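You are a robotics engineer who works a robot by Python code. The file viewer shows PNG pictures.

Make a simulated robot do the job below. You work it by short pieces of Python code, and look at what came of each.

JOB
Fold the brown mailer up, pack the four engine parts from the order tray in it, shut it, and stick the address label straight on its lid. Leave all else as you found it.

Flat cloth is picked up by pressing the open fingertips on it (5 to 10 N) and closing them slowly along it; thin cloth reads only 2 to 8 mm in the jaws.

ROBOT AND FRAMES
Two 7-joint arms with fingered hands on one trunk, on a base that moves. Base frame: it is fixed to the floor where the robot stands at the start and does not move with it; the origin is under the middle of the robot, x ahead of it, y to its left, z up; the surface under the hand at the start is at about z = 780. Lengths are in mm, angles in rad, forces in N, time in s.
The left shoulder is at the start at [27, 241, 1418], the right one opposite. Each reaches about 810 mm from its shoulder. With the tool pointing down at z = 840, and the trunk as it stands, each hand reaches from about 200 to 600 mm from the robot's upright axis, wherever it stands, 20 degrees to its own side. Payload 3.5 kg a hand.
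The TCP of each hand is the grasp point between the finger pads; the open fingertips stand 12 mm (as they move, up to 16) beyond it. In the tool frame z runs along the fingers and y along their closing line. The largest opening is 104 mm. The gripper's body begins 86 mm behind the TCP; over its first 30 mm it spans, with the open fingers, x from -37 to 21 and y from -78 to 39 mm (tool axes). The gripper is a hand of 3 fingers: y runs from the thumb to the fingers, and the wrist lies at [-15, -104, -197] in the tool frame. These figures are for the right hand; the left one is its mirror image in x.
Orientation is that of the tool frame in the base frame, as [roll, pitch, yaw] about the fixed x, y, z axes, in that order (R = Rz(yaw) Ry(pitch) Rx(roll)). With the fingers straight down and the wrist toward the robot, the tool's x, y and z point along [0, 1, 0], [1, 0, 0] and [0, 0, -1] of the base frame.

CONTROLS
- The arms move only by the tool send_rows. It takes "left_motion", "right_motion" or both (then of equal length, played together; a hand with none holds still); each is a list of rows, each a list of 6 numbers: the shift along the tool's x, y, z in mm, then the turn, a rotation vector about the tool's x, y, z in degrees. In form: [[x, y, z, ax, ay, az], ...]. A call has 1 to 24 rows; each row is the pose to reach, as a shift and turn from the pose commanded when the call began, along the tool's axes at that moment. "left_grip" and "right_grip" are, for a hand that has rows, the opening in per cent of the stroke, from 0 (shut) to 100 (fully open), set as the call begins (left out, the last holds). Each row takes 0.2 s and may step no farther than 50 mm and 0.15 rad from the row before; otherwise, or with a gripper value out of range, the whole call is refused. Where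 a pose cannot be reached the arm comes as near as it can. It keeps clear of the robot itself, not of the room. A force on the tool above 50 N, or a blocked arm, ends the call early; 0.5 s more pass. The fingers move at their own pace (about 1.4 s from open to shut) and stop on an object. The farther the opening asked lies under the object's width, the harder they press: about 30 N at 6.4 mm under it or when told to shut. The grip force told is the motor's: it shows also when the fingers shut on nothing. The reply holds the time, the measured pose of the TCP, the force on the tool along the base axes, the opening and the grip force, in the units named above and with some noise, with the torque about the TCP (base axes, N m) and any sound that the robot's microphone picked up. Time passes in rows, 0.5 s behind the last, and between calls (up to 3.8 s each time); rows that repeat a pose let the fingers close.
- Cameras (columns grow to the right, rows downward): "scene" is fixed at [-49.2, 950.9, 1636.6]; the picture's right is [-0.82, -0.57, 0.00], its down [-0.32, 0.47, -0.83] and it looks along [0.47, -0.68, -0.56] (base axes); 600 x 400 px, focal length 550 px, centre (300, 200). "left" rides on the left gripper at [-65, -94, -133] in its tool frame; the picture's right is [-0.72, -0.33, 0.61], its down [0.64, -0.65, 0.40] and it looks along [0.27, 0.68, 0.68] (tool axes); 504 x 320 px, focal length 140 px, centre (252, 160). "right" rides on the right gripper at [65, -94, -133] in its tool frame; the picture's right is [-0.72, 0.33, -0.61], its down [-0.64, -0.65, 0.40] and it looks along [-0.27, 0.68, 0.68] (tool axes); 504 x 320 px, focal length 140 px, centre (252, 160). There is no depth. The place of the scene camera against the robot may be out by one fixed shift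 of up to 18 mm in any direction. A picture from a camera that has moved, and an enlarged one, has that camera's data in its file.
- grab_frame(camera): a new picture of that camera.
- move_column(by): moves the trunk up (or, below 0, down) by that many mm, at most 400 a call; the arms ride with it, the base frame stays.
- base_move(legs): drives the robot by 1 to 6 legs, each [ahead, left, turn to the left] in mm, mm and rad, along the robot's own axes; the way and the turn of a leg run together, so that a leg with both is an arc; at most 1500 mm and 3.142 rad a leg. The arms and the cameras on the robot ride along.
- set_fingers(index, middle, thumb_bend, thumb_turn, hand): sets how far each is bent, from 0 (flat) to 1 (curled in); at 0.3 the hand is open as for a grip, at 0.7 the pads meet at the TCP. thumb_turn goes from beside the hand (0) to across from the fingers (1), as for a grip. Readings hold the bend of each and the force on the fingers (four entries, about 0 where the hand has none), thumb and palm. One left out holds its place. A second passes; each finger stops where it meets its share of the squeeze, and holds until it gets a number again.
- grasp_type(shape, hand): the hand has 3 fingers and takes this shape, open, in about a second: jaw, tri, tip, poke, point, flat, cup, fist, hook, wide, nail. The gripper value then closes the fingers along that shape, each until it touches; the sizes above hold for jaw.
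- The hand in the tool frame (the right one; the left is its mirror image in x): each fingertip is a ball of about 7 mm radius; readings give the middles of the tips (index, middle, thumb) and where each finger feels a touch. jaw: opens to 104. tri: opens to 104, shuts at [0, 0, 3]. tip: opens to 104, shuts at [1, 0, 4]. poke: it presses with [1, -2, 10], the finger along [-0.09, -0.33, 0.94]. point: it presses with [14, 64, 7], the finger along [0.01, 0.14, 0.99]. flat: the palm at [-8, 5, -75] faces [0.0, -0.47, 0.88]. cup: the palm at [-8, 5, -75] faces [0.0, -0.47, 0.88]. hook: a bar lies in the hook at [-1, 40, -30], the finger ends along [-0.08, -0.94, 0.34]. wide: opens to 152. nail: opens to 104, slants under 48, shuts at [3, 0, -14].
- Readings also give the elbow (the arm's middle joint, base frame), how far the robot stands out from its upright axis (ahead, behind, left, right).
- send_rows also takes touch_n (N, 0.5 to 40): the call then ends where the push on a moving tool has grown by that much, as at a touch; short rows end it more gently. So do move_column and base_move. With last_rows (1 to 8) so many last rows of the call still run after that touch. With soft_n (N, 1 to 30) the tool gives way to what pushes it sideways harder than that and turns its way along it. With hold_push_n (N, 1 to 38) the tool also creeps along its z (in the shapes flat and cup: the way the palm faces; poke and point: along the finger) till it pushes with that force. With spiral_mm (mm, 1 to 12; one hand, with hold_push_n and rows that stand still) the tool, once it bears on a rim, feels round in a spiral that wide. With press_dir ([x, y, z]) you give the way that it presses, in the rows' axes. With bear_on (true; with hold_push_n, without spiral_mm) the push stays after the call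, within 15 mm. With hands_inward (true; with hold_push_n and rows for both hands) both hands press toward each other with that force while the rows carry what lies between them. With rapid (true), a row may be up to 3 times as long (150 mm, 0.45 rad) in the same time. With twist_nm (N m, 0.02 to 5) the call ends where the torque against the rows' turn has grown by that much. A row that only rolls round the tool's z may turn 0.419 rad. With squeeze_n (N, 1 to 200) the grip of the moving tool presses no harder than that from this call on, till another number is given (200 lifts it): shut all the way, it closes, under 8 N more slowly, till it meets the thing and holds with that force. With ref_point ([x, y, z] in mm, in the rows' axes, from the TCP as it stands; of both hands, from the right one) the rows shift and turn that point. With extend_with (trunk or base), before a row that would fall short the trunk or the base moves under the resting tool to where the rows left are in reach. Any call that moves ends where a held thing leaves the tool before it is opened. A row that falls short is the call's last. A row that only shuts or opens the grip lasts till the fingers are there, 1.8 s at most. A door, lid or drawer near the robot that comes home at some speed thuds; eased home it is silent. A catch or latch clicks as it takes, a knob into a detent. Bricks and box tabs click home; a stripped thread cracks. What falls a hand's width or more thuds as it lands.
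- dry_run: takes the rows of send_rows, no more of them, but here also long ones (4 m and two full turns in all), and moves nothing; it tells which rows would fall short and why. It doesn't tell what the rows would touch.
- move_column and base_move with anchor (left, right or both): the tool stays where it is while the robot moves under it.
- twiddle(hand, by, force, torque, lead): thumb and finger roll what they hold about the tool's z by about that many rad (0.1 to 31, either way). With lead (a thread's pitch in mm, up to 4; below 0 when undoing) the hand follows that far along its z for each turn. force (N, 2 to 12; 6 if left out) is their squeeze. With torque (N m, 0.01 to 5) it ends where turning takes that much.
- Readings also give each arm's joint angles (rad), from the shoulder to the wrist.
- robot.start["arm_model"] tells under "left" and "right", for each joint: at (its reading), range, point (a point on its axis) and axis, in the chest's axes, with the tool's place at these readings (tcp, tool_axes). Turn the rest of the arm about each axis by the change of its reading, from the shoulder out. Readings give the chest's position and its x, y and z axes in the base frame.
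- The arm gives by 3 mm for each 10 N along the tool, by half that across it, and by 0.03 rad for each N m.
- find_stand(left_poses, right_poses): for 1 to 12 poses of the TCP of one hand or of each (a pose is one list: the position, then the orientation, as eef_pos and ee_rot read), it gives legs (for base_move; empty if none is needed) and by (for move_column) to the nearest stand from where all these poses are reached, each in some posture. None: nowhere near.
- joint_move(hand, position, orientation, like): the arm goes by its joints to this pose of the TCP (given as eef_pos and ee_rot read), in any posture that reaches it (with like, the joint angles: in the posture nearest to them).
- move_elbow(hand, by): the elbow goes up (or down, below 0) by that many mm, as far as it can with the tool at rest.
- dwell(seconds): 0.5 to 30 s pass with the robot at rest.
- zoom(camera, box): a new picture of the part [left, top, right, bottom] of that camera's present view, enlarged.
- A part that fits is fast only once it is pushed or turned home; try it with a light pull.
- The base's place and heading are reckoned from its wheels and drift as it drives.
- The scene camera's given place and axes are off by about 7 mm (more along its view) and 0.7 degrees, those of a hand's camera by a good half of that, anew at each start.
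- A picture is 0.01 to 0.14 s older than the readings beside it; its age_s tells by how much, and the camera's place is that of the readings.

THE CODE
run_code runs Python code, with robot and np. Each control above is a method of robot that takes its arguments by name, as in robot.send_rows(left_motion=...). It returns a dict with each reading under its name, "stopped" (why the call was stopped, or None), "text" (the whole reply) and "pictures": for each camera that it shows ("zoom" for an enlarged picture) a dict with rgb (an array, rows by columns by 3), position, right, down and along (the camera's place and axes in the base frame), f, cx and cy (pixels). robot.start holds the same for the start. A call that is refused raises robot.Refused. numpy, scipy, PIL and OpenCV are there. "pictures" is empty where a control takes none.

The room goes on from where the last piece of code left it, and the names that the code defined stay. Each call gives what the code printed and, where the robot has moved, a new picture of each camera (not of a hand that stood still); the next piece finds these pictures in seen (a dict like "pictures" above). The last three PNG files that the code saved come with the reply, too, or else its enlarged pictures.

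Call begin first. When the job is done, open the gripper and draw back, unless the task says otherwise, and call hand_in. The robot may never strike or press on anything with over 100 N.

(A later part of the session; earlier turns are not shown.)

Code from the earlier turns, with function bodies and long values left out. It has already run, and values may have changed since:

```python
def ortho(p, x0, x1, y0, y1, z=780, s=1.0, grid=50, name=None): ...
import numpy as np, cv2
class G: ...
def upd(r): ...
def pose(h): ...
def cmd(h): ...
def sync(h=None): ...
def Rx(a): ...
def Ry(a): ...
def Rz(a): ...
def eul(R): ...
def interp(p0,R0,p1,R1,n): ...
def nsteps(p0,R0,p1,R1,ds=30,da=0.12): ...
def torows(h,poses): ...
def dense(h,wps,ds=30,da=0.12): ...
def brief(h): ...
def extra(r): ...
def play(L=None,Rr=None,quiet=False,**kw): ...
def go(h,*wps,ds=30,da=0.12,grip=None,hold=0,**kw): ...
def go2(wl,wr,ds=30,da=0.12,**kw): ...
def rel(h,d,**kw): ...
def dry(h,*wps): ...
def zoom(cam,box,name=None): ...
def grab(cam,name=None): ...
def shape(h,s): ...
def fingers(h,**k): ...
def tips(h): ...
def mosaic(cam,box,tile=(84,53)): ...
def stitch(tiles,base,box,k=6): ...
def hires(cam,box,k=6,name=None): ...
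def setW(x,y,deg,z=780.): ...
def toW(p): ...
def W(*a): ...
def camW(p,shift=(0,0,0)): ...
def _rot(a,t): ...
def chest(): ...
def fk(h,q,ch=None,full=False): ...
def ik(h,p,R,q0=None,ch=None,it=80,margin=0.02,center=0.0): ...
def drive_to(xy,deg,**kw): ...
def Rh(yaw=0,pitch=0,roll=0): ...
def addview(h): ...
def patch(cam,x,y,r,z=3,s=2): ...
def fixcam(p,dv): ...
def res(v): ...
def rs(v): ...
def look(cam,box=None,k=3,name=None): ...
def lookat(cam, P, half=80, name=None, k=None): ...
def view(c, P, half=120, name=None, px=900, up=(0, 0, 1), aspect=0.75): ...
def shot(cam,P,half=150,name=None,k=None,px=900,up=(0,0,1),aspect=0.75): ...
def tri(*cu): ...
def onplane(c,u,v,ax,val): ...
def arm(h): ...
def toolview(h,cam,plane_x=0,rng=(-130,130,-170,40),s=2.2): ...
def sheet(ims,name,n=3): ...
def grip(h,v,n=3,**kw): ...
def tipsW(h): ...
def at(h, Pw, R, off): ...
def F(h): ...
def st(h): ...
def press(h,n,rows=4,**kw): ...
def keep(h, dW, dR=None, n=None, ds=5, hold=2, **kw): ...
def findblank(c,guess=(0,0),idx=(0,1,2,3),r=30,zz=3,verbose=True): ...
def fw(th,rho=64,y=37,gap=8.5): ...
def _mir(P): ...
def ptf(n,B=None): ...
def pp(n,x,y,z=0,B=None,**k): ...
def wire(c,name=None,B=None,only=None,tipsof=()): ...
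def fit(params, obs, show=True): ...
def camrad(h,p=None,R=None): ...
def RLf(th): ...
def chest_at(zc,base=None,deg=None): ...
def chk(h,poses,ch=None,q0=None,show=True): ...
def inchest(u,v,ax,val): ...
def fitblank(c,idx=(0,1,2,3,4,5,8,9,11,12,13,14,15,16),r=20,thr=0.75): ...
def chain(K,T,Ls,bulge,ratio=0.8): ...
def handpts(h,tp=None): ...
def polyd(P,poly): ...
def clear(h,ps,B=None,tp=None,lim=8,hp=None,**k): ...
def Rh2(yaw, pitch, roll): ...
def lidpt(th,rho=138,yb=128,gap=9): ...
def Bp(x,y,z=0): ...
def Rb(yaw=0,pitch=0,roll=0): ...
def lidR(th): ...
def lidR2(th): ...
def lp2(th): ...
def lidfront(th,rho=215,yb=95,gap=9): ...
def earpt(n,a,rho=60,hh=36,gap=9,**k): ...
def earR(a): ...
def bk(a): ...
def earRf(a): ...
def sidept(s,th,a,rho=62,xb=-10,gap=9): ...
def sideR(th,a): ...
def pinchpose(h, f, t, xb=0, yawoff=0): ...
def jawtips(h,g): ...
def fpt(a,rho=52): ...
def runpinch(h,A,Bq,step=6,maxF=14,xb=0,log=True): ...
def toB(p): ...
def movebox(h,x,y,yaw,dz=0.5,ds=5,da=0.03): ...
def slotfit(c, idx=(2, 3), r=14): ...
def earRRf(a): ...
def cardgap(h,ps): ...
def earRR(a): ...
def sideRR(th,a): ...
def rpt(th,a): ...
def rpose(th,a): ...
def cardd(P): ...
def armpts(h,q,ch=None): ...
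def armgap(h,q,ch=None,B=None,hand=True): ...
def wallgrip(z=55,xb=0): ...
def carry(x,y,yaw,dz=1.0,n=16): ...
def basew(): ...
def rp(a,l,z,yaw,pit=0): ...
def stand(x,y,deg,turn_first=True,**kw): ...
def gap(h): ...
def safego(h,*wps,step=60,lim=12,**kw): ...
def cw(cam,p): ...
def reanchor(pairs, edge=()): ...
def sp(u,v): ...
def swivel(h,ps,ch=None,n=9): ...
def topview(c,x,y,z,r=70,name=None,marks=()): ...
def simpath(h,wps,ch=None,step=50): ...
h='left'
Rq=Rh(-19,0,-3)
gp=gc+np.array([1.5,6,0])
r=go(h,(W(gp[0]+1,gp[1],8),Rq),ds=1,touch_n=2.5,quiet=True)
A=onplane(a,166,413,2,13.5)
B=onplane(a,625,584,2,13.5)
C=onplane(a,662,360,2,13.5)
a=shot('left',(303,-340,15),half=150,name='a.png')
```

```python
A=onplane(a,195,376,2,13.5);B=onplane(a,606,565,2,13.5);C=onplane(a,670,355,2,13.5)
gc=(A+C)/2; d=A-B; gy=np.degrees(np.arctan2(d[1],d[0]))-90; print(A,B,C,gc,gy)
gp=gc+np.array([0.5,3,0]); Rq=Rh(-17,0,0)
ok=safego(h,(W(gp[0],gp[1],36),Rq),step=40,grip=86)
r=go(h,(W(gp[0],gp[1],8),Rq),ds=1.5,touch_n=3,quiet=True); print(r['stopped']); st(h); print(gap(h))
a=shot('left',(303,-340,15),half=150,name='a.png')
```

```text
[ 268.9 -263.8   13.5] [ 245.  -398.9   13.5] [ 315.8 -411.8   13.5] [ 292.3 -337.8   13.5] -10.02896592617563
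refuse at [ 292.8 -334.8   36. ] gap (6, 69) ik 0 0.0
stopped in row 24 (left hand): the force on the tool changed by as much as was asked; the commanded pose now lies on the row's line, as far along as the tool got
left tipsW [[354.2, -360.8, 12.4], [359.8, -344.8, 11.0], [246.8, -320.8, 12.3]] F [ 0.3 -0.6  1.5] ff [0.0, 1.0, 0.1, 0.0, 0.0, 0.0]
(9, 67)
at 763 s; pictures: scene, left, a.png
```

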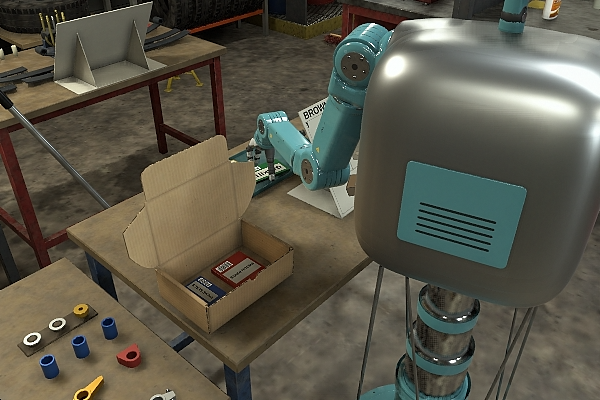

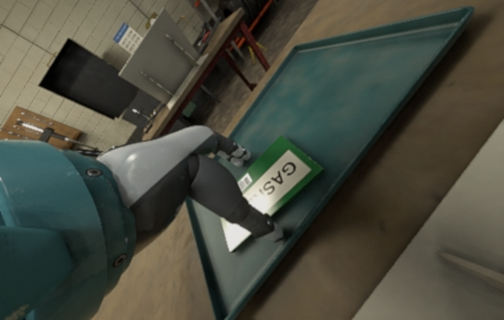

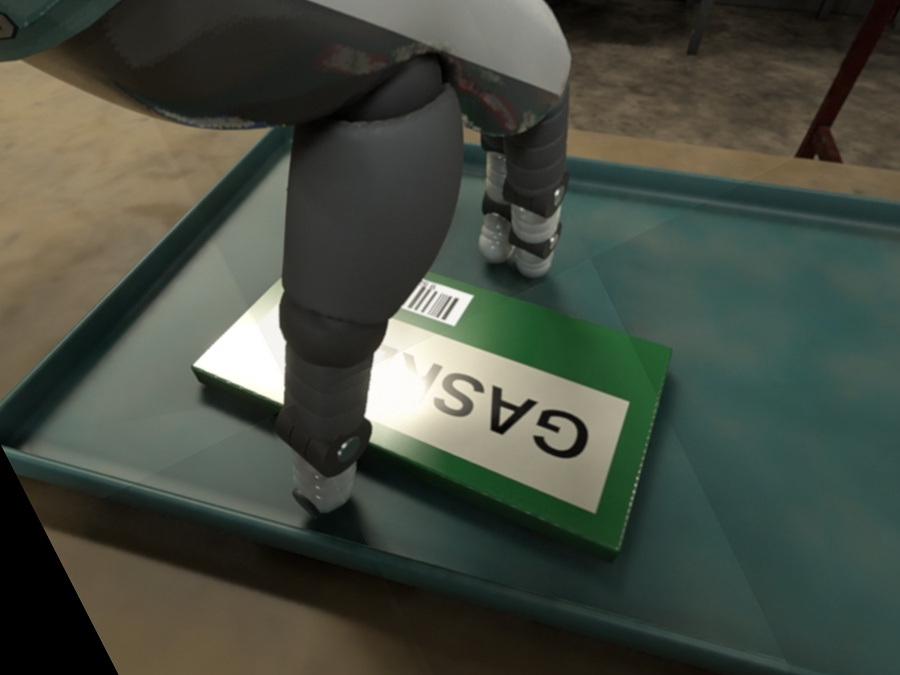

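```python
grip(h,76,n=4,quiet=True); st(h); brief(h); print(G.S['left_gripper_width'] if 'left_gripper_width' in G.S else '')
t=tipsW(h); print(t[:,2])
r=go(h,(cmd(h)[0]+np.array([0,0,-4]),cmd(h)[1]),ds=0.7,touch_n=2,quiet=True); print(r['stopped']); st(h)
```

```text
left tipsW [[344.3, -357.5, 11.5], [348.6, -340.4, 10.1], [257.4, -324.1, 11.8]] F [ 0.5 -0.9  1. ] ff [0.0, 1.9, 0.0, 0.0, 0.1, 0.0]

[11.5 10.1 11.8]
stopped in row 5 (left hand): the force on the tool changed by as much as was asked; the commanded pose now lies on the row's line, as far along as the tool got
left tipsW [[344.0, -357.3, 11.7], [348.3, -340.2, 10.4], [255.9, -323.5, 10.9]] F [-0.5 -0.5  2.2] ff [0.0, 2.1, 0.0, 0.0, 0.0, 0.0]
at 766 s; pictures: scene, left
```

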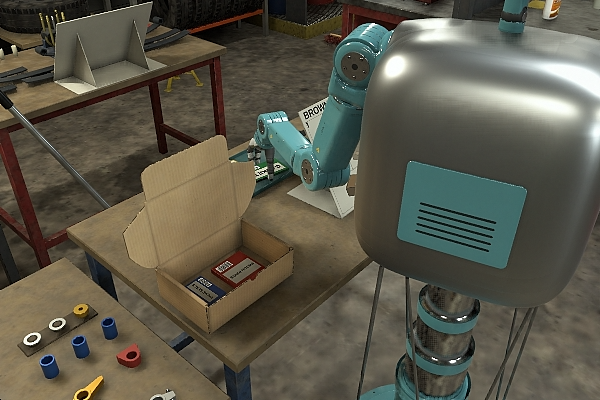

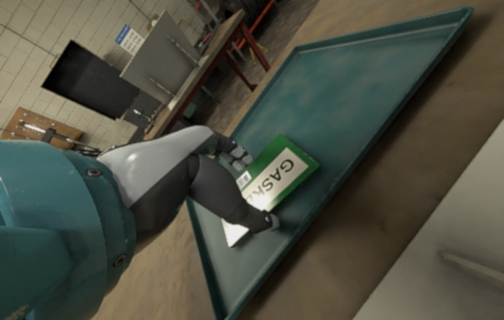

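```python
r=grip(h,0,n=6,squeeze_n=8); st(h)
keep(h,[4,4,22],ds=4); st(h); print(gap(h))
t=tipsW(h); print(np.linalg.norm((t[0]+t[1])/2-t[2]))
a=shot('left',(303,-340,30),half=150,name='a.png')
```

```text
> left joints allow a turn about the tool's z of: [1.396, -1.571]
left: p=[ 834.2 -149.9  795.1] F=[ 0.3 -0.7  2.2] T=[-0.01, -0.06, 0.01] w=72.1 gf=8.3 ff=[4.4, 4.9, 0.1, 0.1, 7.0, 0.0] W=[ 301.6 -337.7   15.1]
left tipsW [[340.5, -355.9, 11.5], [344.2, -339.9, 12.0], [260.3, -325.2, 12.1]] F [ 0.4 -0.7  2.2] ff [4.4, 4.9, 0.1, 0.1, 7.0, 0.0]
left tipsW [[343.2, -351.0, 33.9], [346.8, -335.0, 34.4], [262.9, -320.5, 34.9]] F [ 0.6 -0.2 -0.2] ff [4.4, 2.5, 0.1, 0.0, 6.9, 0.0]
(11, 64)
85.11424675105798
at 769 s; pictures: scene, left, a.png
```

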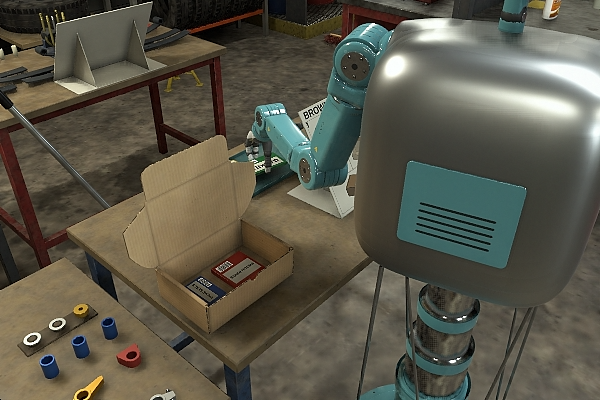

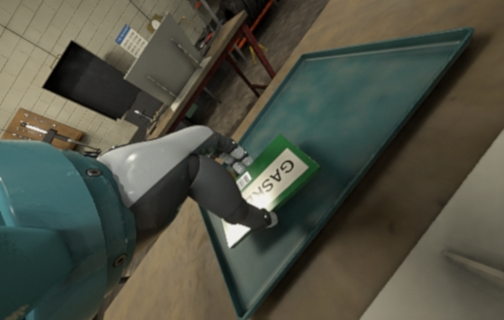

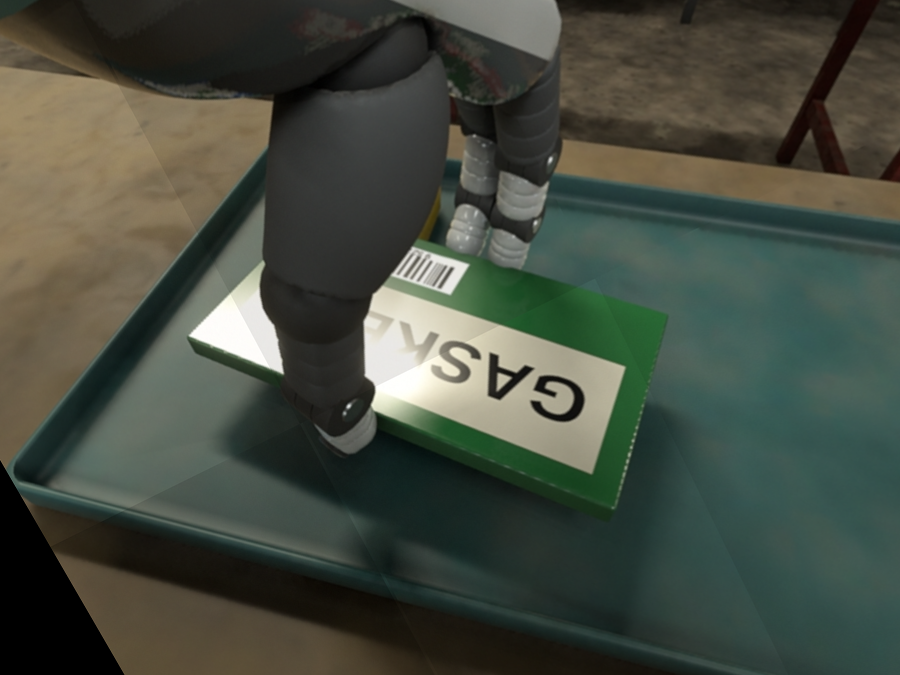

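```python
path=[(W(300,-320,70),Rh(-30)),(W(280,-280,92),Rh(-42)),(W(200,-235,95),Rh(-42)),(W(80,-220,100),Rh(-65)),(W(-10,-190,114),Rh(-72)),(W(-30,-90,114),Rh(-50)),(W(-20,20,114),Rh(-20)),(W(22,58,114),Rh(0)),(W(22,58,35),Rh(0))]
simpath(h,path,step=60)
```

```text
[ 303. -327.   54.] e 0 0.0 (26, 48) elb [ -46. -165.  232.] [ 0.1  0.3  0.9  1.5  0.2 -1.1 -0. ] {}
[ 300. -320.   70.] e 0 0.0 (39, 37) elb [ -40. -148.  236.] [ 0.   0.3  0.9  1.6  0.3 -1.1 -0.1] {}
[ 290. -300.   81.] e 0 0.0 (31, 23) elb [ -42. -122.  238.] [-0.1  0.3  0.9  1.6  0.4 -1.2 -0.2] {}
[ 280. -280.   92.] e 0 0.0 (45, 18) elb [-44. -97. 243.] [-0.1  0.4  1.   1.7  0.6 -1.2 -0.3] {}
[ 240. -257.   93.] e 0 0.0 (54, 23) elb [-83. -75. 237.] [-0.2  0.2  1.   1.8  0.6 -1.2 -0.3] {}
[ 200. -235.   95.] e 0 0.0 (80, 31) elb [-124.  -56.  236.] [-0.3  0.1  1.1  2.   0.6 -1.3 -0.3] {}
[ 160. -230.   97.] e 0 0.0 (80, 38) elb [-150.  -35.  244.] [-0.4  0.1  1.1  2.1  0.7 -1.2 -0.4] {}
[ 120. -225.   98.] e 0 0.0 (60, 40) elb [-176.  -15.  256.] [-0.5 -0.   1.   2.2  0.8 -1.2 -0.5] {}
[  80. -220.  100.] e 0 0.0 (48, 48) elb [-202.    1.  270.] [-0.6 -0.1  1.   2.2  0.9 -1.2 -0.7] {}
[  35. -205.  107.] e 0 0.0 (50, 72) elb [-243.   14.  292.] [-0.7 -0.2  1.   2.4  1.  -1.2 -0.8] {}
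[ -10. -190.  114.] e 0 0.0 (76, 104) elb [-286.   21.  321.] [-0.8 -0.3  1.   2.4  1.1 -1.2 -0.9] {}
[ -20. -140.  114.] e 0 0.0 (128, 130) elb [-309.   55.  386.] [-1.1 -0.4  0.9  2.4  1.2 -0.9 -0.8] {}
[-30. -90. 114.] e 17 0.08 (175, 125) elb [-312.   58.  394.] [-1.1 -0.4  1.   2.3  1.3 -0.9 -0.8] {}
[-27. -53. 114.] e 25 0.12 (215, 120) elb [-312.   59.  396.] [-1.1 -0.4  1.   2.2  1.3 -0.9 -0.7] {}
[-23. -17. 114.] e 31 0.15 (259, 118) elb [-311.   60.  397.] [-1.1 -0.4  1.1  2.2  1.3 -0.9 -0.6] {}
[-20.  20. 114.] e 35 0.17 (305, 119) elb [-311.   61.  399.] [-1.1 -0.4  1.2  2.1  1.3 -0.9 -0.5] {}
[  1.  39. 114.] e 29 0.13 (331, 118) elb [-311.   61.  399.] [-1.1 -0.4  1.2  2.1  1.2 -0.8 -0.3] {}
[ 22.  58. 114.] e 21 0.09 (326, 117) elb [-311.   61.  399.] [-1.1 -0.4  1.2  2.1  1.  -0.8  0. ] {}
[22. 58. 74.] e 13 0.05 (321, 132) elb [-312.   59.  396.] [-1.1 -0.4  1.   2.   0.9 -0.6  0. ] {}
[22. 58. 35.] e 0 0.0 (317, 109) elb [-312.   56.  391.] [-1.1 -0.4  0.9  1.9  0.8 -0.4  0. ] {'mid1-back': 11.1, 'mid2-back': 11.1}
at 769 s; pictures: none, as the robot has not moved
```

```python
ok=safego(h,*path[:5],step=60,lim=10)
st(h)
if ok:
    dry(h,*path[5:])
    for o in swivel(h,path[7],n=9): print('   ',o)
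```

```text
gap (75, 102) left q [-1.17, -0.05, 0.72, 2.45, 1.05, -0.81, -0.63] elbowW [-223.2   95.6  390.2] wristW [-25.8 -86.3 310.7]
left tipsW [[-3.2, -230.2, 109.1], [12.4, -224.2, 110.0], [-24.7, -146.4, 110.8]] F [-0.6 -0.5 -0.9] ff [4.2, 2.3, 0.0, 0.0, 6.4, 0.1]
left hand would fall short: row 1, 2, 3, 4 (row 1: the arm would meet the robot's body; short by 44.0 mm and 0.157 rad; another posture of the arm reaches the last pose; with extend_with the robot looks for a place from which the rows are in reach)
left fingertips at the last pose, as now bent (base frame): [[640.0, 263.0, 811.0], [641.0, 280.0, 810.0], [555.0, 278.0, 811.0]]
    ([116.0, -40.0, 473.0], (277, 77))
    ([116.0, -40.0, 474.0], (278, 77))
    ([-257.0, -130.0, 229.0], (317, 155))
    ([-251.0, -133.0, 226.0], (310, 155))
at 777 s; pictures: scene, left
```

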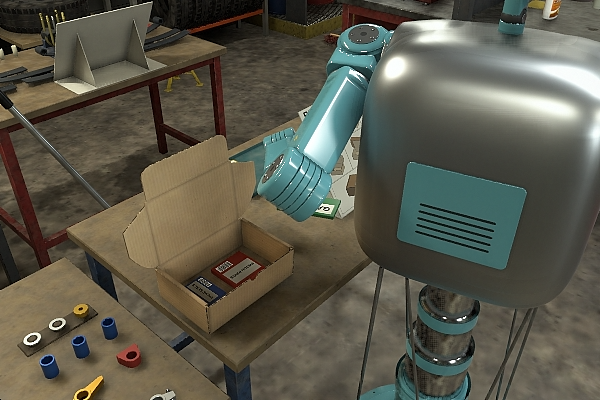

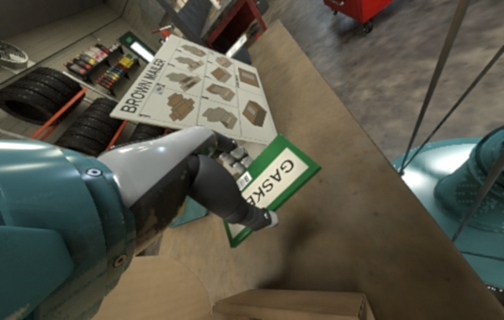

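```python
for yw in (-60,-45,-30,-15,0):
    print(yw); dry(h,(W(0,-60,110),Rh(-85)),(W(15,58,105),Rh(-85)),(W(15,58,105),Rh((yw-85)/2)),(W(15,58,105),Rh(yw)),(W(22,58,35),Rh(yw)))
print(basew(), G.S.get('chest_pos'), G.S.keys())
```

```text
-60
every row is in reach
left fingertips at the last pose, as now bent (base frame): [[611.0, 233.0, 811.0], [626.0, 240.0, 811.0], [581.0, 314.0, 811.0]]
-45
every row is in reach
left fingertips at the last pose, as now bent (base frame): [[621.0, 237.0, 811.0], [633.0, 249.0, 811.0], [571.0, 308.0, 811.0]]
-30
left hand would fall short: row 4 (row 4: the arm would meet the robot's body; short by 1.0 mm and 0.157 rad; another posture of the arm reaches the last pose; with extend_with the robot looks for a place from which the rows are in reach)
left fingertips at the last pose, as now bent (base frame): [[629.0, 244.0, 811.0], [639.0, 258.0, 811.0], [563.0, 299.0, 811.0]]
-15
left hand would fall short: row 4, 5 (row 4: the arm would meet the robot's body; short by 1.0 mm and 0.419 rad; another posture of the arm reaches the last pose; with extend_with the robot looks for a place from which the rows are in reach)
left fingertips at the last pose, as now bent (base frame): [[636.0, 253.0, 811.0], [641.0, 269.0, 811.0], [558.0, 289.0, 811.0]]
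0
left hand would fall short: row 4, 5 (row 4: the arm would meet the robot's body; short by 0.0 mm and 0.663 rad; another posture of the arm reaches the last pose; with extend_with the robot looks for a place from which the rows are in reach)
left fingertips at the last pose, as now bent (base frame): [[640.0, 263.0, 811.0], [641.0, 280.0, 810.0], [555.0, 278.0, 811.0]]
(array([-397.8, -192.8]), np.float64(-74.59121988606293)) None dict_keys(['stopped', 'text', 'time', 'left_eef_pos', 'left_ee_rot', 'left_force', 'left_ft_torque', 'left_width', 'left_finger_force', 'left_shape', 'left_bend', 'left_finger forces', 'left_fingertips', 'left_joint angles', 'left_elbow', 'right_eef_pos', 'right_ee_rot', 'right_force', 'right_ft_torque', 'right_width', 'right_finger_force', 'right_shape', 'right_bend', 'right_finger forces', 'right_fingertips', 'right_joint angles', 'right_elbow', 'trunk travel left (down, up)', 'robot x, y, heading', 'stands out', 'chest position', 'chest axes', 'pictures', 'arm_model', 'left hand out of reach, approached as far as the arm can', 'right hand out of reach, approached as far as the arm can', "left joints allow a turn about the tool's z of", "right joints allow a turn about the tool's z of", 'left_mean force', 'right_mean force', 'right_touch', 'stopped in row 6 (right hand)', 'stopped in row 5 (right hand)', 'stopped in row 4 (right hand)', 'right_still pressing with', 'left_touch', 'heard', 'stopped in row 4 (left hand)', 'left_still pressing with', 'stopped in row 8 (left hand)', 'stopped in row 5 (left hand)', 'stopped in row 7 (left hand)', 'stopped in row 11 (left hand)', 'stopped in row 14 (left hand)', 'stopped in row 2 (left hand)', 'stopped in row 24 (left hand)'])
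at 777 s; pictures: scene
```

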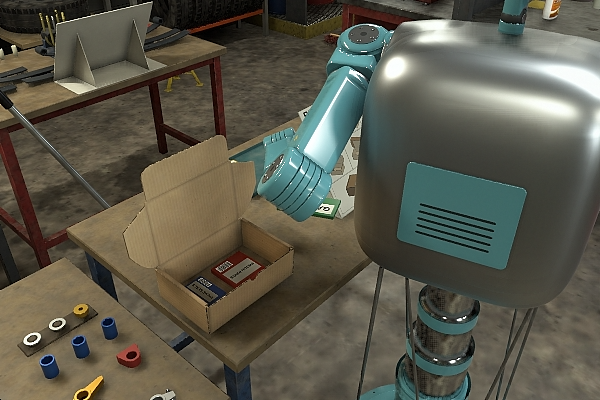

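```python
arm('right'); print(toW(pose('right')[0]), tipsW('right'))
b,hd=basew()
def rot(P,deg):
    c,s=np.cos(np.radians(deg)),np.sin(np.radians(deg)); P=np.array(P,float); d=P[:2]-b
    return np.r_[b+np.array([c*d[0]-s*d[1],s*d[0]+c*d[1]]),P[2]]
print(rot(toW(pose('right')[0]),25), rot(toW(np.array(G.S['right_elbow'])),25))
ok=safego(h,(W(0,-60,110),Rh(-85)),(W(10,58,110),Rh(-85)),(W(10,58,110),Rh(-55)),step=60,lim=10)
st(h)
```

```text
right q [0.3, 1.21, -0.79, 2.41, 0.79, -0.86, 0.23] elbowW [-869.7 -420.7  392.9] wristW [-608.1 -512.8  355.3]
[-507.  -541.8  158.5] [[-481.5 -547.   155.2]
 [-488.8 -562.5  154.2]
 [-530.2 -530.7  155.3]]
[-349.2 -555.2  158.5] [-731.2 -599.7  395.9]
  !short left 4.0 0.005
gap (324, 112) left q [-1.15, -0.31, 1.25, 1.83, 1.79, -1.08, -1.42] elbowW [-291.5   76.1  402.5] wristW [-39.3 152.7 308.4]
left tipsW [[30.0, 19.4, 107.3], [43.1, 29.7, 108.3], [-15.5, 92.5, 108.7]] F [ 0.2 -0.9 -0.5] ff [3.8, 2.2, 0.0, 0.1, 6.1, 0.1]
at 784 s; pictures: scene, left
```

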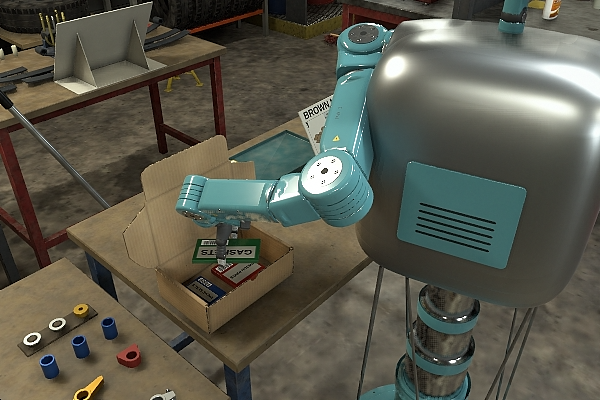

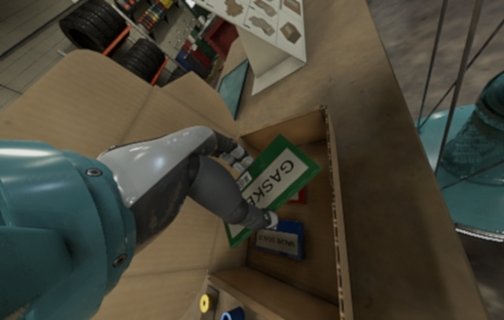

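```python
print(G.S['chest position'],G.S['trunk travel left (down, up)'])
def fs(h,poses):
    L=[]
    from scipy.spatial.transform import Rotation as Ro
    for p,R in poses: L.append([float(v) for v in p]+[float(v) for v in Ro.from_matrix(R).as_euler('xyz')])
    r=robot.find_stand(**{h+'_poses':L}); return r.get('text')
print(fs('left',[(W(15,58,105),Rh(-5)),(W(22,58,35),Rh(-5))]))
```

```text
(zc, base=None, deg=None)
[157.8, 45.4, 1294.4] [-390.0, 364.0]
legs: []
by: 0.0
at 784 s; pictures: scene
```

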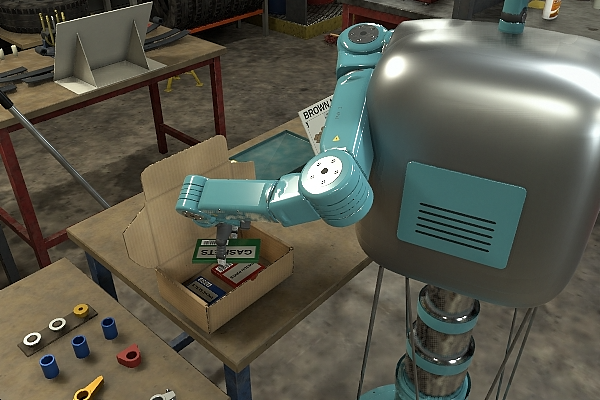

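```python
q0=np.array(G.S[h+'_joint angles'])
P=dense(h,[(W(15,58,105),Rh(-30)),(W(15,58,105),Rh(0)),(W(22,58,35),Rh(0))],60,0.25)
for zc,base,deg in [(1295,None,None),(1400,None,None),(1460,None,None),(1400,(-398,-193),-60),(1400,(-398,-193),-50),(1340,(-398,-193),-50)]:
    ch=chest_at(zc,base,deg); q=q0.copy(); q,e,a_=ik(h,*cmd(h),q,ch,center=0.05)
    out=[]
    for ps in P:
        q,e,a_=ik(h,*ps,q,ch,center=0.05); out.append((round(e),round(a_,2)))
    print(zc,deg,out,q.round(2),toW(fk(h,q,ch,True)[2][3]).round())
```

```text
1295 None [(0, np.float64(0.0)), (7, np.float64(0.03)), (14, np.float64(0.06)), (20, np.float64(0.09)), (24, np.float64(0.1)), (15, np.float64(0.05)), (0, np.float64(0.0))] [-1.1 -0.4  0.9  1.9  0.9 -0.4  0. ] [-311.   54.  393.]
1400 None [(0, np.float64(0.0)), (0, np.float64(0.0)), (0, np.float64(0.0)), (0, np.float64(0.0)), (0, np.float64(0.0)), (0, np.float64(0.0)), (0, np.float64(0.0))] [-0.9 -0.3  0.8  1.5  0.8 -0.2 -0. ] [-274.   51.  435.]
1460 None [(0, np.float64(0.0)), (0, np.float64(0.0)), (0, np.float64(0.0)), (0, np.float64(0.0)), (0, np.float64(0.0)), (0, np.float64(0.0)), (0, np.float64(0.0))] [-0.9 -0.1  0.6  1.2  1.3  0.1 -0.4] [-222.   57.  474.]
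1400 -60 [(0, np.float64(0.0)), (0, np.float64(0.0)), (0, np.float64(0.0)), (0, np.float64(0.0)), (0, np.float64(0.0)), (0, np.float64(0.0)), (0, np.float64(0.0))] [-0.7 -0.2  0.9  1.7  0.6 -0.4 -0.1] [-311.   43.  391.]
1400 -50 [(0, np.float64(0.0)), (0, np.float64(0.0)), (0, np.float64(0.0)), (0, np.float64(0.0)), (0, np.float64(0.0)), (0, np.float64(0.0)), (0, np.float64(0.0))] [-0.6 -0.2  0.8  1.7  0.5 -0.5 -0.1] [-325.   45.  369.]
1340 -50 [(0, np.float64(0.0)), (0, np.float64(0.0)), (0, np.float64(0.0)), (0, np.float64(0.0)), (0, np.float64(0.0)), (0, np.float64(0.0)), (0, np.float64(0.0))] [-0.7 -0.2  0.9  2.   0.5 -0.7 -0.1] [-344.   46.  327.]
at 784 s; pictures: none, as the robot has not moved
```

```python
r=robot.move_column(by=135,anchor='left'); upd(r); sync(); print(r['stopped'],G.S['chest position']); st(h); arm(h)
dry(h,(W(15,58,105),Rh(-30)),(W(15,58,105),Rh(0)),(W(22,58,35),Rh(0)))
ok=safego(h,(W(15,58,108),Rh(-30)),(W(18,58,105),Rh(0)),step=60,lim=10)
st(h)
a=shot('left',(20,58,30),half=190,name='a.png')
b=shot('scene',(20,58,60),half=190,name='b.png')
```

```text
None [154.8, 62.1, 1430.2]
left tipsW [[29.4, 19.3, 106.9], [42.5, 29.5, 108.0], [-15.9, 92.5, 108.2]] F [ 0.2 -0.2 -0.3] ff [3.8, 2.3, 0.0, 0.0, 6.1, 0.1]
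left q [-0.92, -0.2, 1.15, 1.44, 1.7, -0.96, -1.68] elbowW [-254.1   64.6  462.9] wristW [-38.5 151.1 306.7]
left hand would fall short: row 2 (row 2: the arm would meet the robot's body; short by 0.0 mm and 0.105 rad; another posture of the arm reaches the last pose; with extend_with the robot looks for a place from which the rows are in reach)
left fingertips at the last pose, as now bent (base frame): [[639.0, 263.0, 810.0], [640.0, 280.0, 811.0], [554.0, 278.0, 812.0]]
gap (341, 157) left q [-1.04, -0.3, 0.85, 1.71, 0.82, -0.26, -0.04] elbowW [-292.6   66.2  490.5] wristW [-85.3  79.  302.7]
left tipsW [[60.0, 50.6, 100.0], [60.0, 67.3, 101.0], [-25.7, 62.5, 101.1]] F [-0.4 -0.2 -0.6] ff [3.8, 2.3, 0.0, 0.0, 6.1, 0.0]
at 792 s; pictures: scene, right, left, a.png, b.png
```

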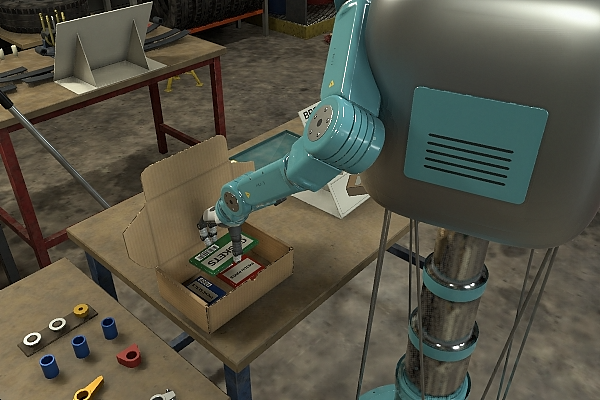

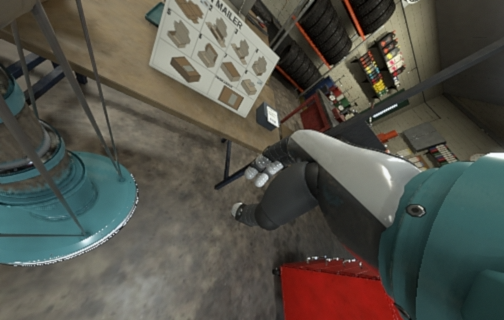

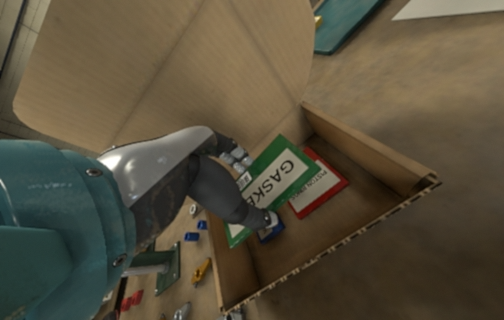

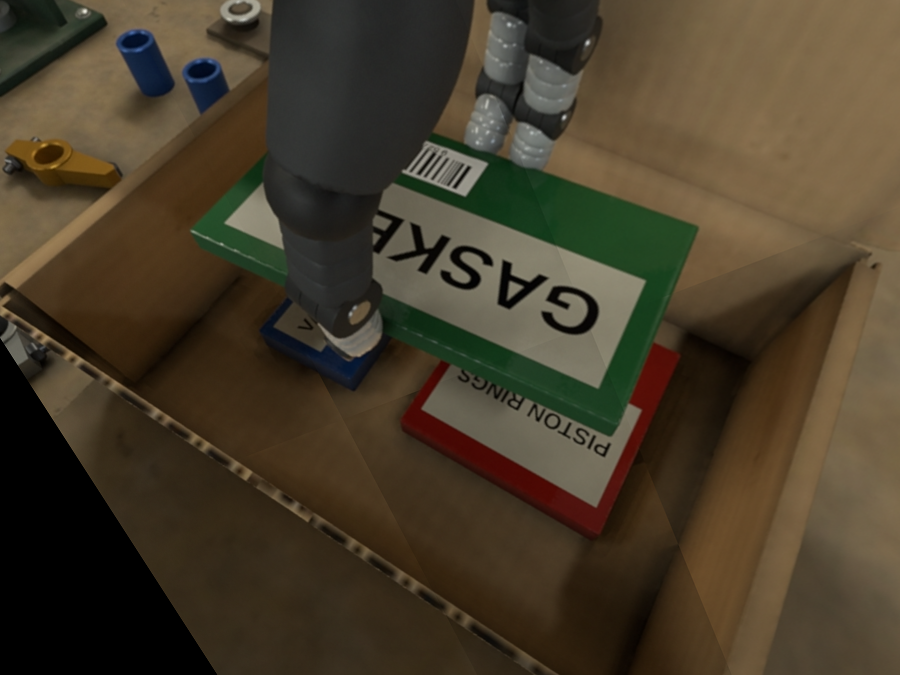

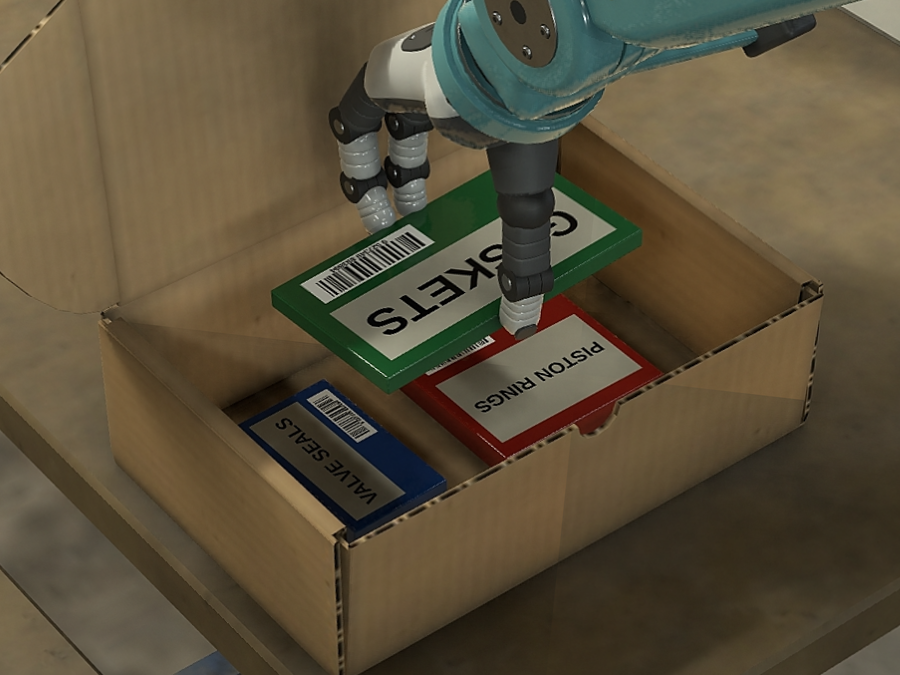

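```python
ok=safego(h,(W(28,66,50),Rh(0)),step=30,lim=10)
if ok:
    r=go(h,(W(28,66,22),Rh(0)),ds=2,touch_n=2,quiet=True); print(r['stopped']); st(h)
    keep(h,[0,0,0.7],hold=1)
    grip(h,86,n=4,quiet=True); st(h)
    a=shot('left',(20,58,30),half=190,name='a.png')
```

```text
gap (326, 123) left q [-0.96, -0.18, 0.76, 1.44, 0.7, -0.11, 0.14] elbowW [-253.1   65.3  463.7] wristW [-76.9  81.5 246.8]
stopped in row 14 (left hand): the force on the tool changed by as much as was asked; the commanded pose now lies on the row's line, as far along as the tool got
left tipsW [[71.3, 60.0, 23.7], [70.4, 76.6, 24.7], [-14.9, 67.4, 24.6]] F [ 0.2 -0.2 -0.2] ff [3.8, 2.3, 0.0, 0.1, 6.2, 0.0]
left tipsW [[81.7, 59.9, 23.8], [81.1, 76.1, 24.1], [-23.9, 65.7, 26.0]] F [-0.7 -0.7  0.2] ff [0.1, 0.0, 0.0, 0.1, 0.1, 0.1]
at 799 s; pictures: scene, left, a.png
```

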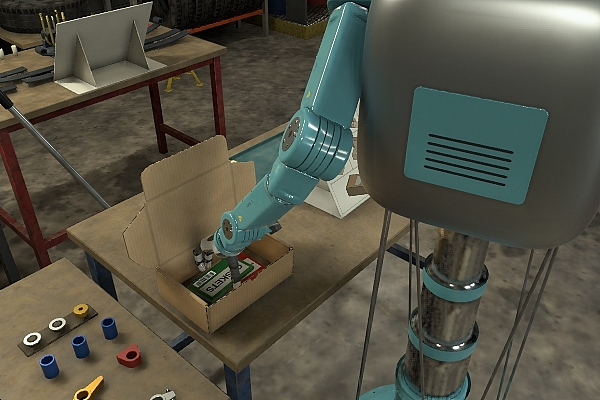

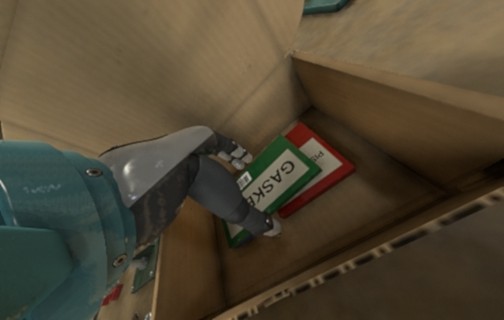

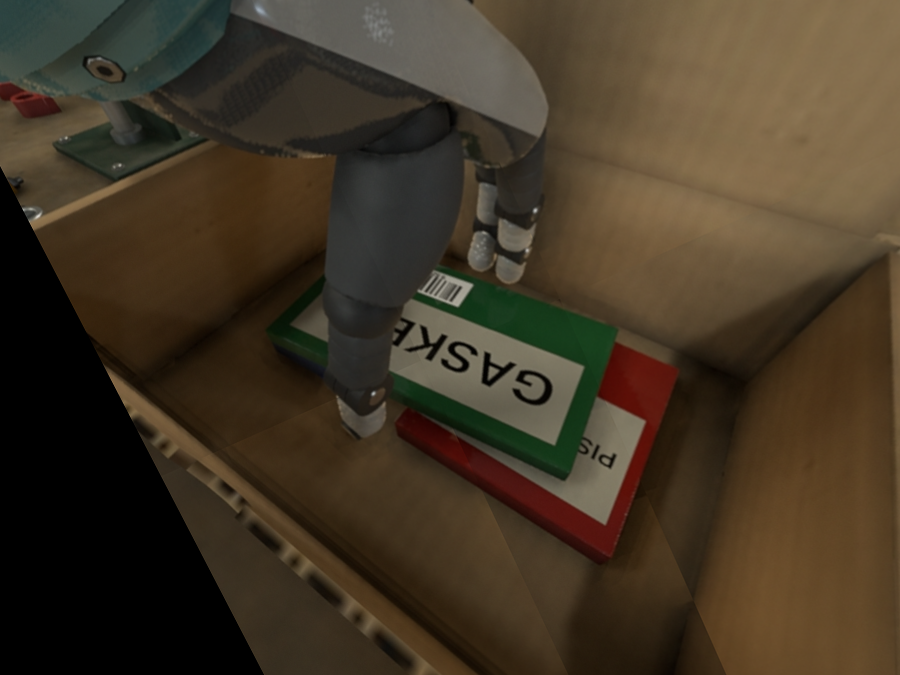

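```python
ok=safego(h,(W(24,64,70),Rh(0)),(W(15,58,105),Rh(-15)),(W(10,50,110),Rh(-60)),(W(0,-20,112),Rh(-85)),(W(-10,-150,114),Rh(-80)),step=60,lim=10)
if ok:
    r=robot.move_column(by=-135,anchor='left'); upd(r); sync(); print(r['stopped'],G.S['chest position']); st(h); arm(h); print(gap(h))
    grip(h,76,n=1,quiet=True)
    Ry_=Rh(-89,0,15)
    simpath(h,[(W(80,-220,100),Rh(-50)),(W(200,-240,95),Rh(-38)),(W(300,-285,80),Rh(-50)),(W(387,-281,60),Ry_),(W(387,-281,16),Ry_)],step=60)
```

```text
gap (105, 85) left q [-1.11, 0.22, 0.41, 1.9, 1.35, -0.43, -1.1] elbowW [-151.2  109.1  500.6] wristW [-12.6 -44.  311.6]
None [158.9, 43.6, 1296.4]
left tipsW [[-7.8, -202.1, 110.5], [8.1, -198.8, 110.8], [-19.7, -97.0, 112.3]] F [-0.4 -0.   0.4] ff [0.0, 0.0, 0.0, 0.0, 0.0, 0.0]
left q [-1.16, -0.13, 0.86, 2.35, 1.34, -0.94, -1.04] elbowW [-242.8   91.4  395.3] wristW [-12.2 -44.  312.2]
(105, 85)
[  20. -173.  110.] e 0 0.0 (82, 75) elb [-233.   78.  364.] [-1.  -0.1  0.9  2.4  1.1 -0.9 -0.8] {}
[  50. -196.  105.] e 0 0.0 (66, 70) elb [-221.   56.  328.] [-0.9 -0.1  0.9  2.3  0.9 -1.  -0.5] {}
[  80. -220.  100.] e 0 0.0 (55, 74) elb [-209.   24.  291.] [-0.7 -0.1  0.9  2.3  0.7 -1.1 -0.3] {}
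[ 120. -227.   98.] e 0 0.0 (63, 57) elb [-176.   10.  274.] [-0.6  0.   0.9  2.2  0.7 -1.1 -0.2] {}
[ 160. -233.   97.] e 0 0.0 (78, 46) elb [-144.   -6.  262.] [-0.5  0.1  0.9  2.1  0.6 -1.1 -0.1] {}
[ 200. -240.   95.] e 0 0.0 (68, 35) elb [-112.  -24.  254.] [-0.5  0.2  1.   2.   0.6 -1.2 -0.1] {}
[ 250. -263.   87.] e 0 0.0 (55, 18) elb [-56. -39. 261.] [-0.4  0.4  0.9  1.8  0.7 -1.1 -0.2] {}
[ 300. -285.   80.] e 0 0.0 (70, 12) elb [ -2. -63. 276.] [-0.3  0.5  0.9  1.5  0.8 -1.  -0.4] {}
[ 322. -284.   75.] e 0 0.0 (99, 1) elb [ 19. -66. 290.] [-0.3  0.6  0.8  1.4  1.  -1.  -0.6] {}
[ 344. -283.   70.] e 0 0.0 (130, -2) elb [ 40. -76. 303.] [-0.2  0.7  0.8  1.2  1.1 -1.  -0.9] {}
[ 365. -282.   65.] e 0 0.0 (137, 5) elb [ 62. -94. 316.] [-0.1  0.8  0.7  1.   1.3 -1.  -1.3] {}
[ 387. -281.   60.] e 0 0.0 (129, 29) elb [  86. -125.  335.] [ 0.   0.9  0.6  0.7  1.4 -1.  -1.6] {}
[ 387. -281.   16.] e 3 0.01 (100, 73) elb [ 103. -171.  353.] [ 0.3  0.9  0.5  0.2  1.4 -0.9 -2. ] {'idx3-table': 2.0, 'th3-table': 4.8, 'mid3-table': 8.0}
at 814 s; pictures: scene, right, left
```

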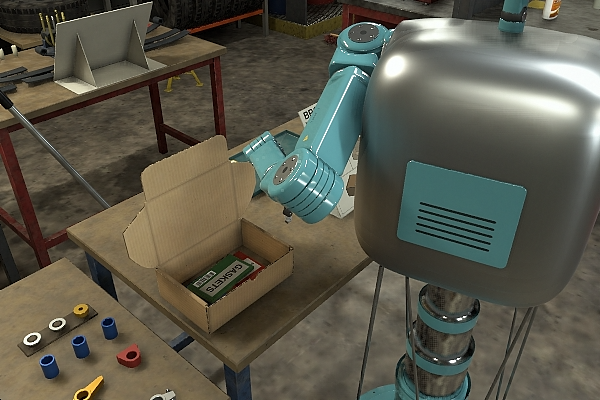

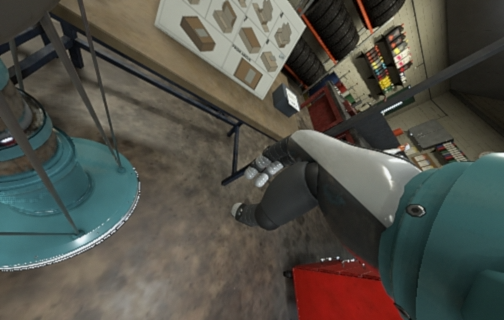

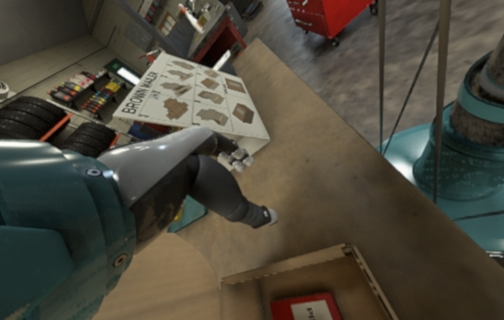

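```python
ok=safego(h,(W(80,-220,100),Rh(-50)),(W(200,-240,95),Rh(-38)),step=60,lim=10)
if ok:
    r=robot.move_elbow(hand='left',by=-40); upd(r); arm(h); print(gap(h))
    Ry_=Rh(-89,0,20); offY=np.array([-1.0,0,3.0])
    simpath(h,[(W(300,-290,80),Rh(-45)),(W(350,-290,65),Rh(-65,0,12)),at(h,[383,-281,45],Ry_,offY),at(h,[383,-281,13],Ry_,offY)],step=60)
```

```text
!short left 3.7 0.001
gap (69, 29) left q [-0.62, 0.32, 0.85, 2.02, 0.63, -1.03, 0.12] elbowW [-87.6  17.2 286.7] wristW [ 126.2 -163.5  293.1]
left q [-0.46, 0.18, 0.96, 2.02, 0.6, -1.16, -0.09] elbowW [-113.6  -22.7  253.7] wristW [ 125.7 -162.7  292.9]
(70, 36)
[ 249. -265.   87.] e 0 0.0 (48, 19) elb [-60. -44. 256.] [-0.4  0.3  0.9  1.8  0.7 -1.1 -0.2] {}
[ 300. -290.   80.] e 0 0.0 (57, 13) elb [ -9. -72. 268.] [-0.2  0.5  0.9  1.5  0.7 -1.1 -0.3] {}
[ 317. -290.   75.] e 0 0.0 (75, 13) elb [  6. -73. 277.] [-0.2  0.6  0.8  1.4  0.8 -1.  -0.4] {}
[ 333. -290.   70.] e 0 0.0 (93, 11) elb [ 20. -76. 286.] [-0.2  0.6  0.8  1.3  0.9 -0.9 -0.6] {}
[ 350. -290.   65.] e 0 0.0 (113, 9) elb [ 34. -81. 295.] [-0.2  0.7  0.7  1.2  0.9 -0.9 -0.8] {}
[ 361. -287.   59.] e 0 0.0 (124, 4) elb [ 44. -85. 303.] [-0.2  0.7  0.7  1.1  1.1 -0.9 -1. ] {}
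[ 372. -284.   54.] e 0 0.0 (130, 5) elb [ 56. -93. 310.] [-0.1  0.8  0.7  1.   1.2 -0.9 -1.3] {}
[ 383. -281.   48.] e 0 0.0 (131, 14) elb [  69. -109.  319.] [-0.1  0.8  0.7  0.8  1.4 -0.9 -1.6] {}
[ 383. -281.   16.] e 0 0.0 (115, 35) elb [  75. -136.  320.] [ 0.1  0.8  0.6  0.6  1.4 -0.9 -1.8] {'idx3-table': 3.7, 'th3-table': 7.4}
at 820 s; pictures: scene, left
```

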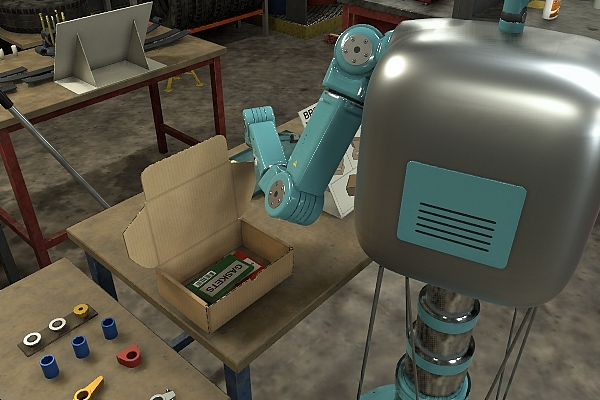

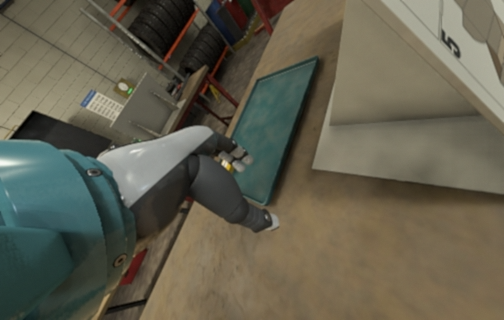

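```python
r=robot.move_elbow(hand='left',by=-28); upd(r); arm(h); print(gap(h))
pth=[(W(300,-290,80),Rh(-45)),(W(350,-295,60),Rh(-65,0,12)),at(h,[383,-281,42],Ry_,offY)]
simpath(h,pth+[at(h,[383,-281,13],Ry_,offY)],step=60)
```

```text
left q [-0.26, 0.06, 1.09, 2.02, 0.54, -1.29, -0.3] elbowW [-133.1  -78.7  226.2] wristW [ 125.6 -163.8  291. ]
(68, 34)
[ 249. -265.   87.] e 0 0.0 (48, 18) elb [-78. -94. 231.] [-0.2  0.2  1.   1.8  0.6 -1.3 -0.4] {}
[ 300. -290.   80.] e 0 0.0 (57, 12) elb [ -26. -115.  245.] [-0.1  0.4  1.   1.5  0.6 -1.2 -0.4] {}
[ 317. -292.   73.] e 0 0.0 (74, 10) elb [ -11. -114.  253.] [-0.1  0.5  1.   1.4  0.7 -1.1 -0.6] {}
[ 333. -293.   67.] e 0 0.0 (93, 9) elb [   4. -114.  262.] [-0.1  0.5  0.9  1.3  0.7 -1.1 -0.7] {}
[ 350. -295.   60.] e 0 0.0 (97, 12) elb [  19. -117.  271.] [-0.   0.6  0.9  1.2  0.8 -1.  -0.9] {}
[ 361. -290.   55.] e 0 0.0 (109, 13) elb [  32. -115.  281.] [-0.   0.6  0.9  1.1  0.9 -1.  -1.1] {}
[ 372. -286.   50.] e 0 0.0 (117, 19) elb [  45. -117.  292.] [-0.   0.7  0.8  1.   1.1 -1.  -1.4] {}
[ 383. -281.   45.] e 0 0.0 (120, 28) elb [  62. -126.  306.] [ 0.   0.7  0.8  0.8  1.2 -1.  -1.7] {}
[ 383. -281.   16.] e 0 0.0 (108, 35) elb [  71. -145.  312.] [ 0.1  0.8  0.8  0.6  1.2 -0.9 -1.8] {'idx3-table': 3.7, 'th3-table': 7.4}
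at 821 s; pictures: scene
```

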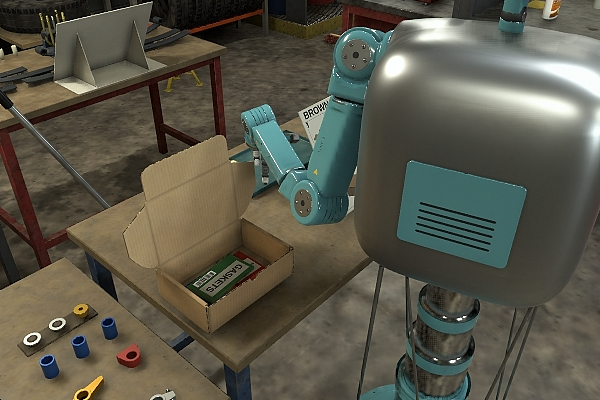

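```python
pth=[(W(255,-275,87),Rh(-38)),(W(305,-315,75),Rh(-42)),(W(355,-320,58),Rh(-60,0,12)),(W(378,-305,50),Rh(-78,0,17)),at(h,[383,-281,40],Ry_,offY)]
simpath(h,pth,step=60)
ok=safego(h,*pth,step=50,lim=12)
st(h)
a=shot('left',(383,-281,15),half=110,name='a.png')
```

```text
[ 227. -257.   91.] e 0 0.0 (46, 27) elb [-104.  -93.  226.] [-0.2  0.1  1.1  1.9  0.5 -1.3 -0.3] {}
[ 255. -275.   87.] e 0 0.0 (33, 23) elb [ -77. -108.  228.] [-0.1  0.2  1.   1.8  0.5 -1.3 -0.3] {}
[ 280. -295.   81.] e 0 0.0 (33, 21) elb [ -50. -122.  234.] [-0.1  0.3  1.   1.7  0.5 -1.2 -0.3] {}
[ 305. -315.   75.] e 0 0.0 (46, 24) elb [ -23. -137.  243.] [ 0.   0.4  0.9  1.5  0.5 -1.2 -0.4] {}
[ 330. -318.   66.] e 0 0.0 (68, 19) elb [  -1. -135.  255.] [ 0.   0.5  0.9  1.4  0.6 -1.1 -0.6] {}
[ 355. -320.   58.] e 0 0.0 (72, 20) elb [  21. -138.  269.] [ 0.   0.6  0.8  1.2  0.7 -1.  -0.8] {}
[ 367. -312.   54.] e 0 0.0 (88, 19) elb [  35. -131.  281.] [ 0.   0.6  0.8  1.1  0.8 -1.  -1. ] {}
[ 378. -305.   50.] e 0 0.0 (100, 27) elb [  51. -131.  294.] [ 0.   0.7  0.8  1.   1.  -0.9 -1.3] {}
[ 383. -281.   43.] e 0 0.0 (120, 28) elb [  63. -126.  307.] [ 0.   0.8  0.8  0.8  1.2 -1.  -1.7] {}
gap (119, 30) left q [0.04, 0.75, 0.82, 0.78, 1.17, -1.0, -1.7] elbowW [  62.8 -128.3  306.7] wristW [ 328.  -177.5  231.8]
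left tipsW [[378.1, -327.0, 37.3], [394.8, -326.3, 43.0], [381.8, -233.6, 40.7]] F [0.8 0.6 0.4] ff [0.0, 0.1, 0.0, 0.1, 0.1, 0.0]
at 829 s; pictures: scene, left, a.png
```

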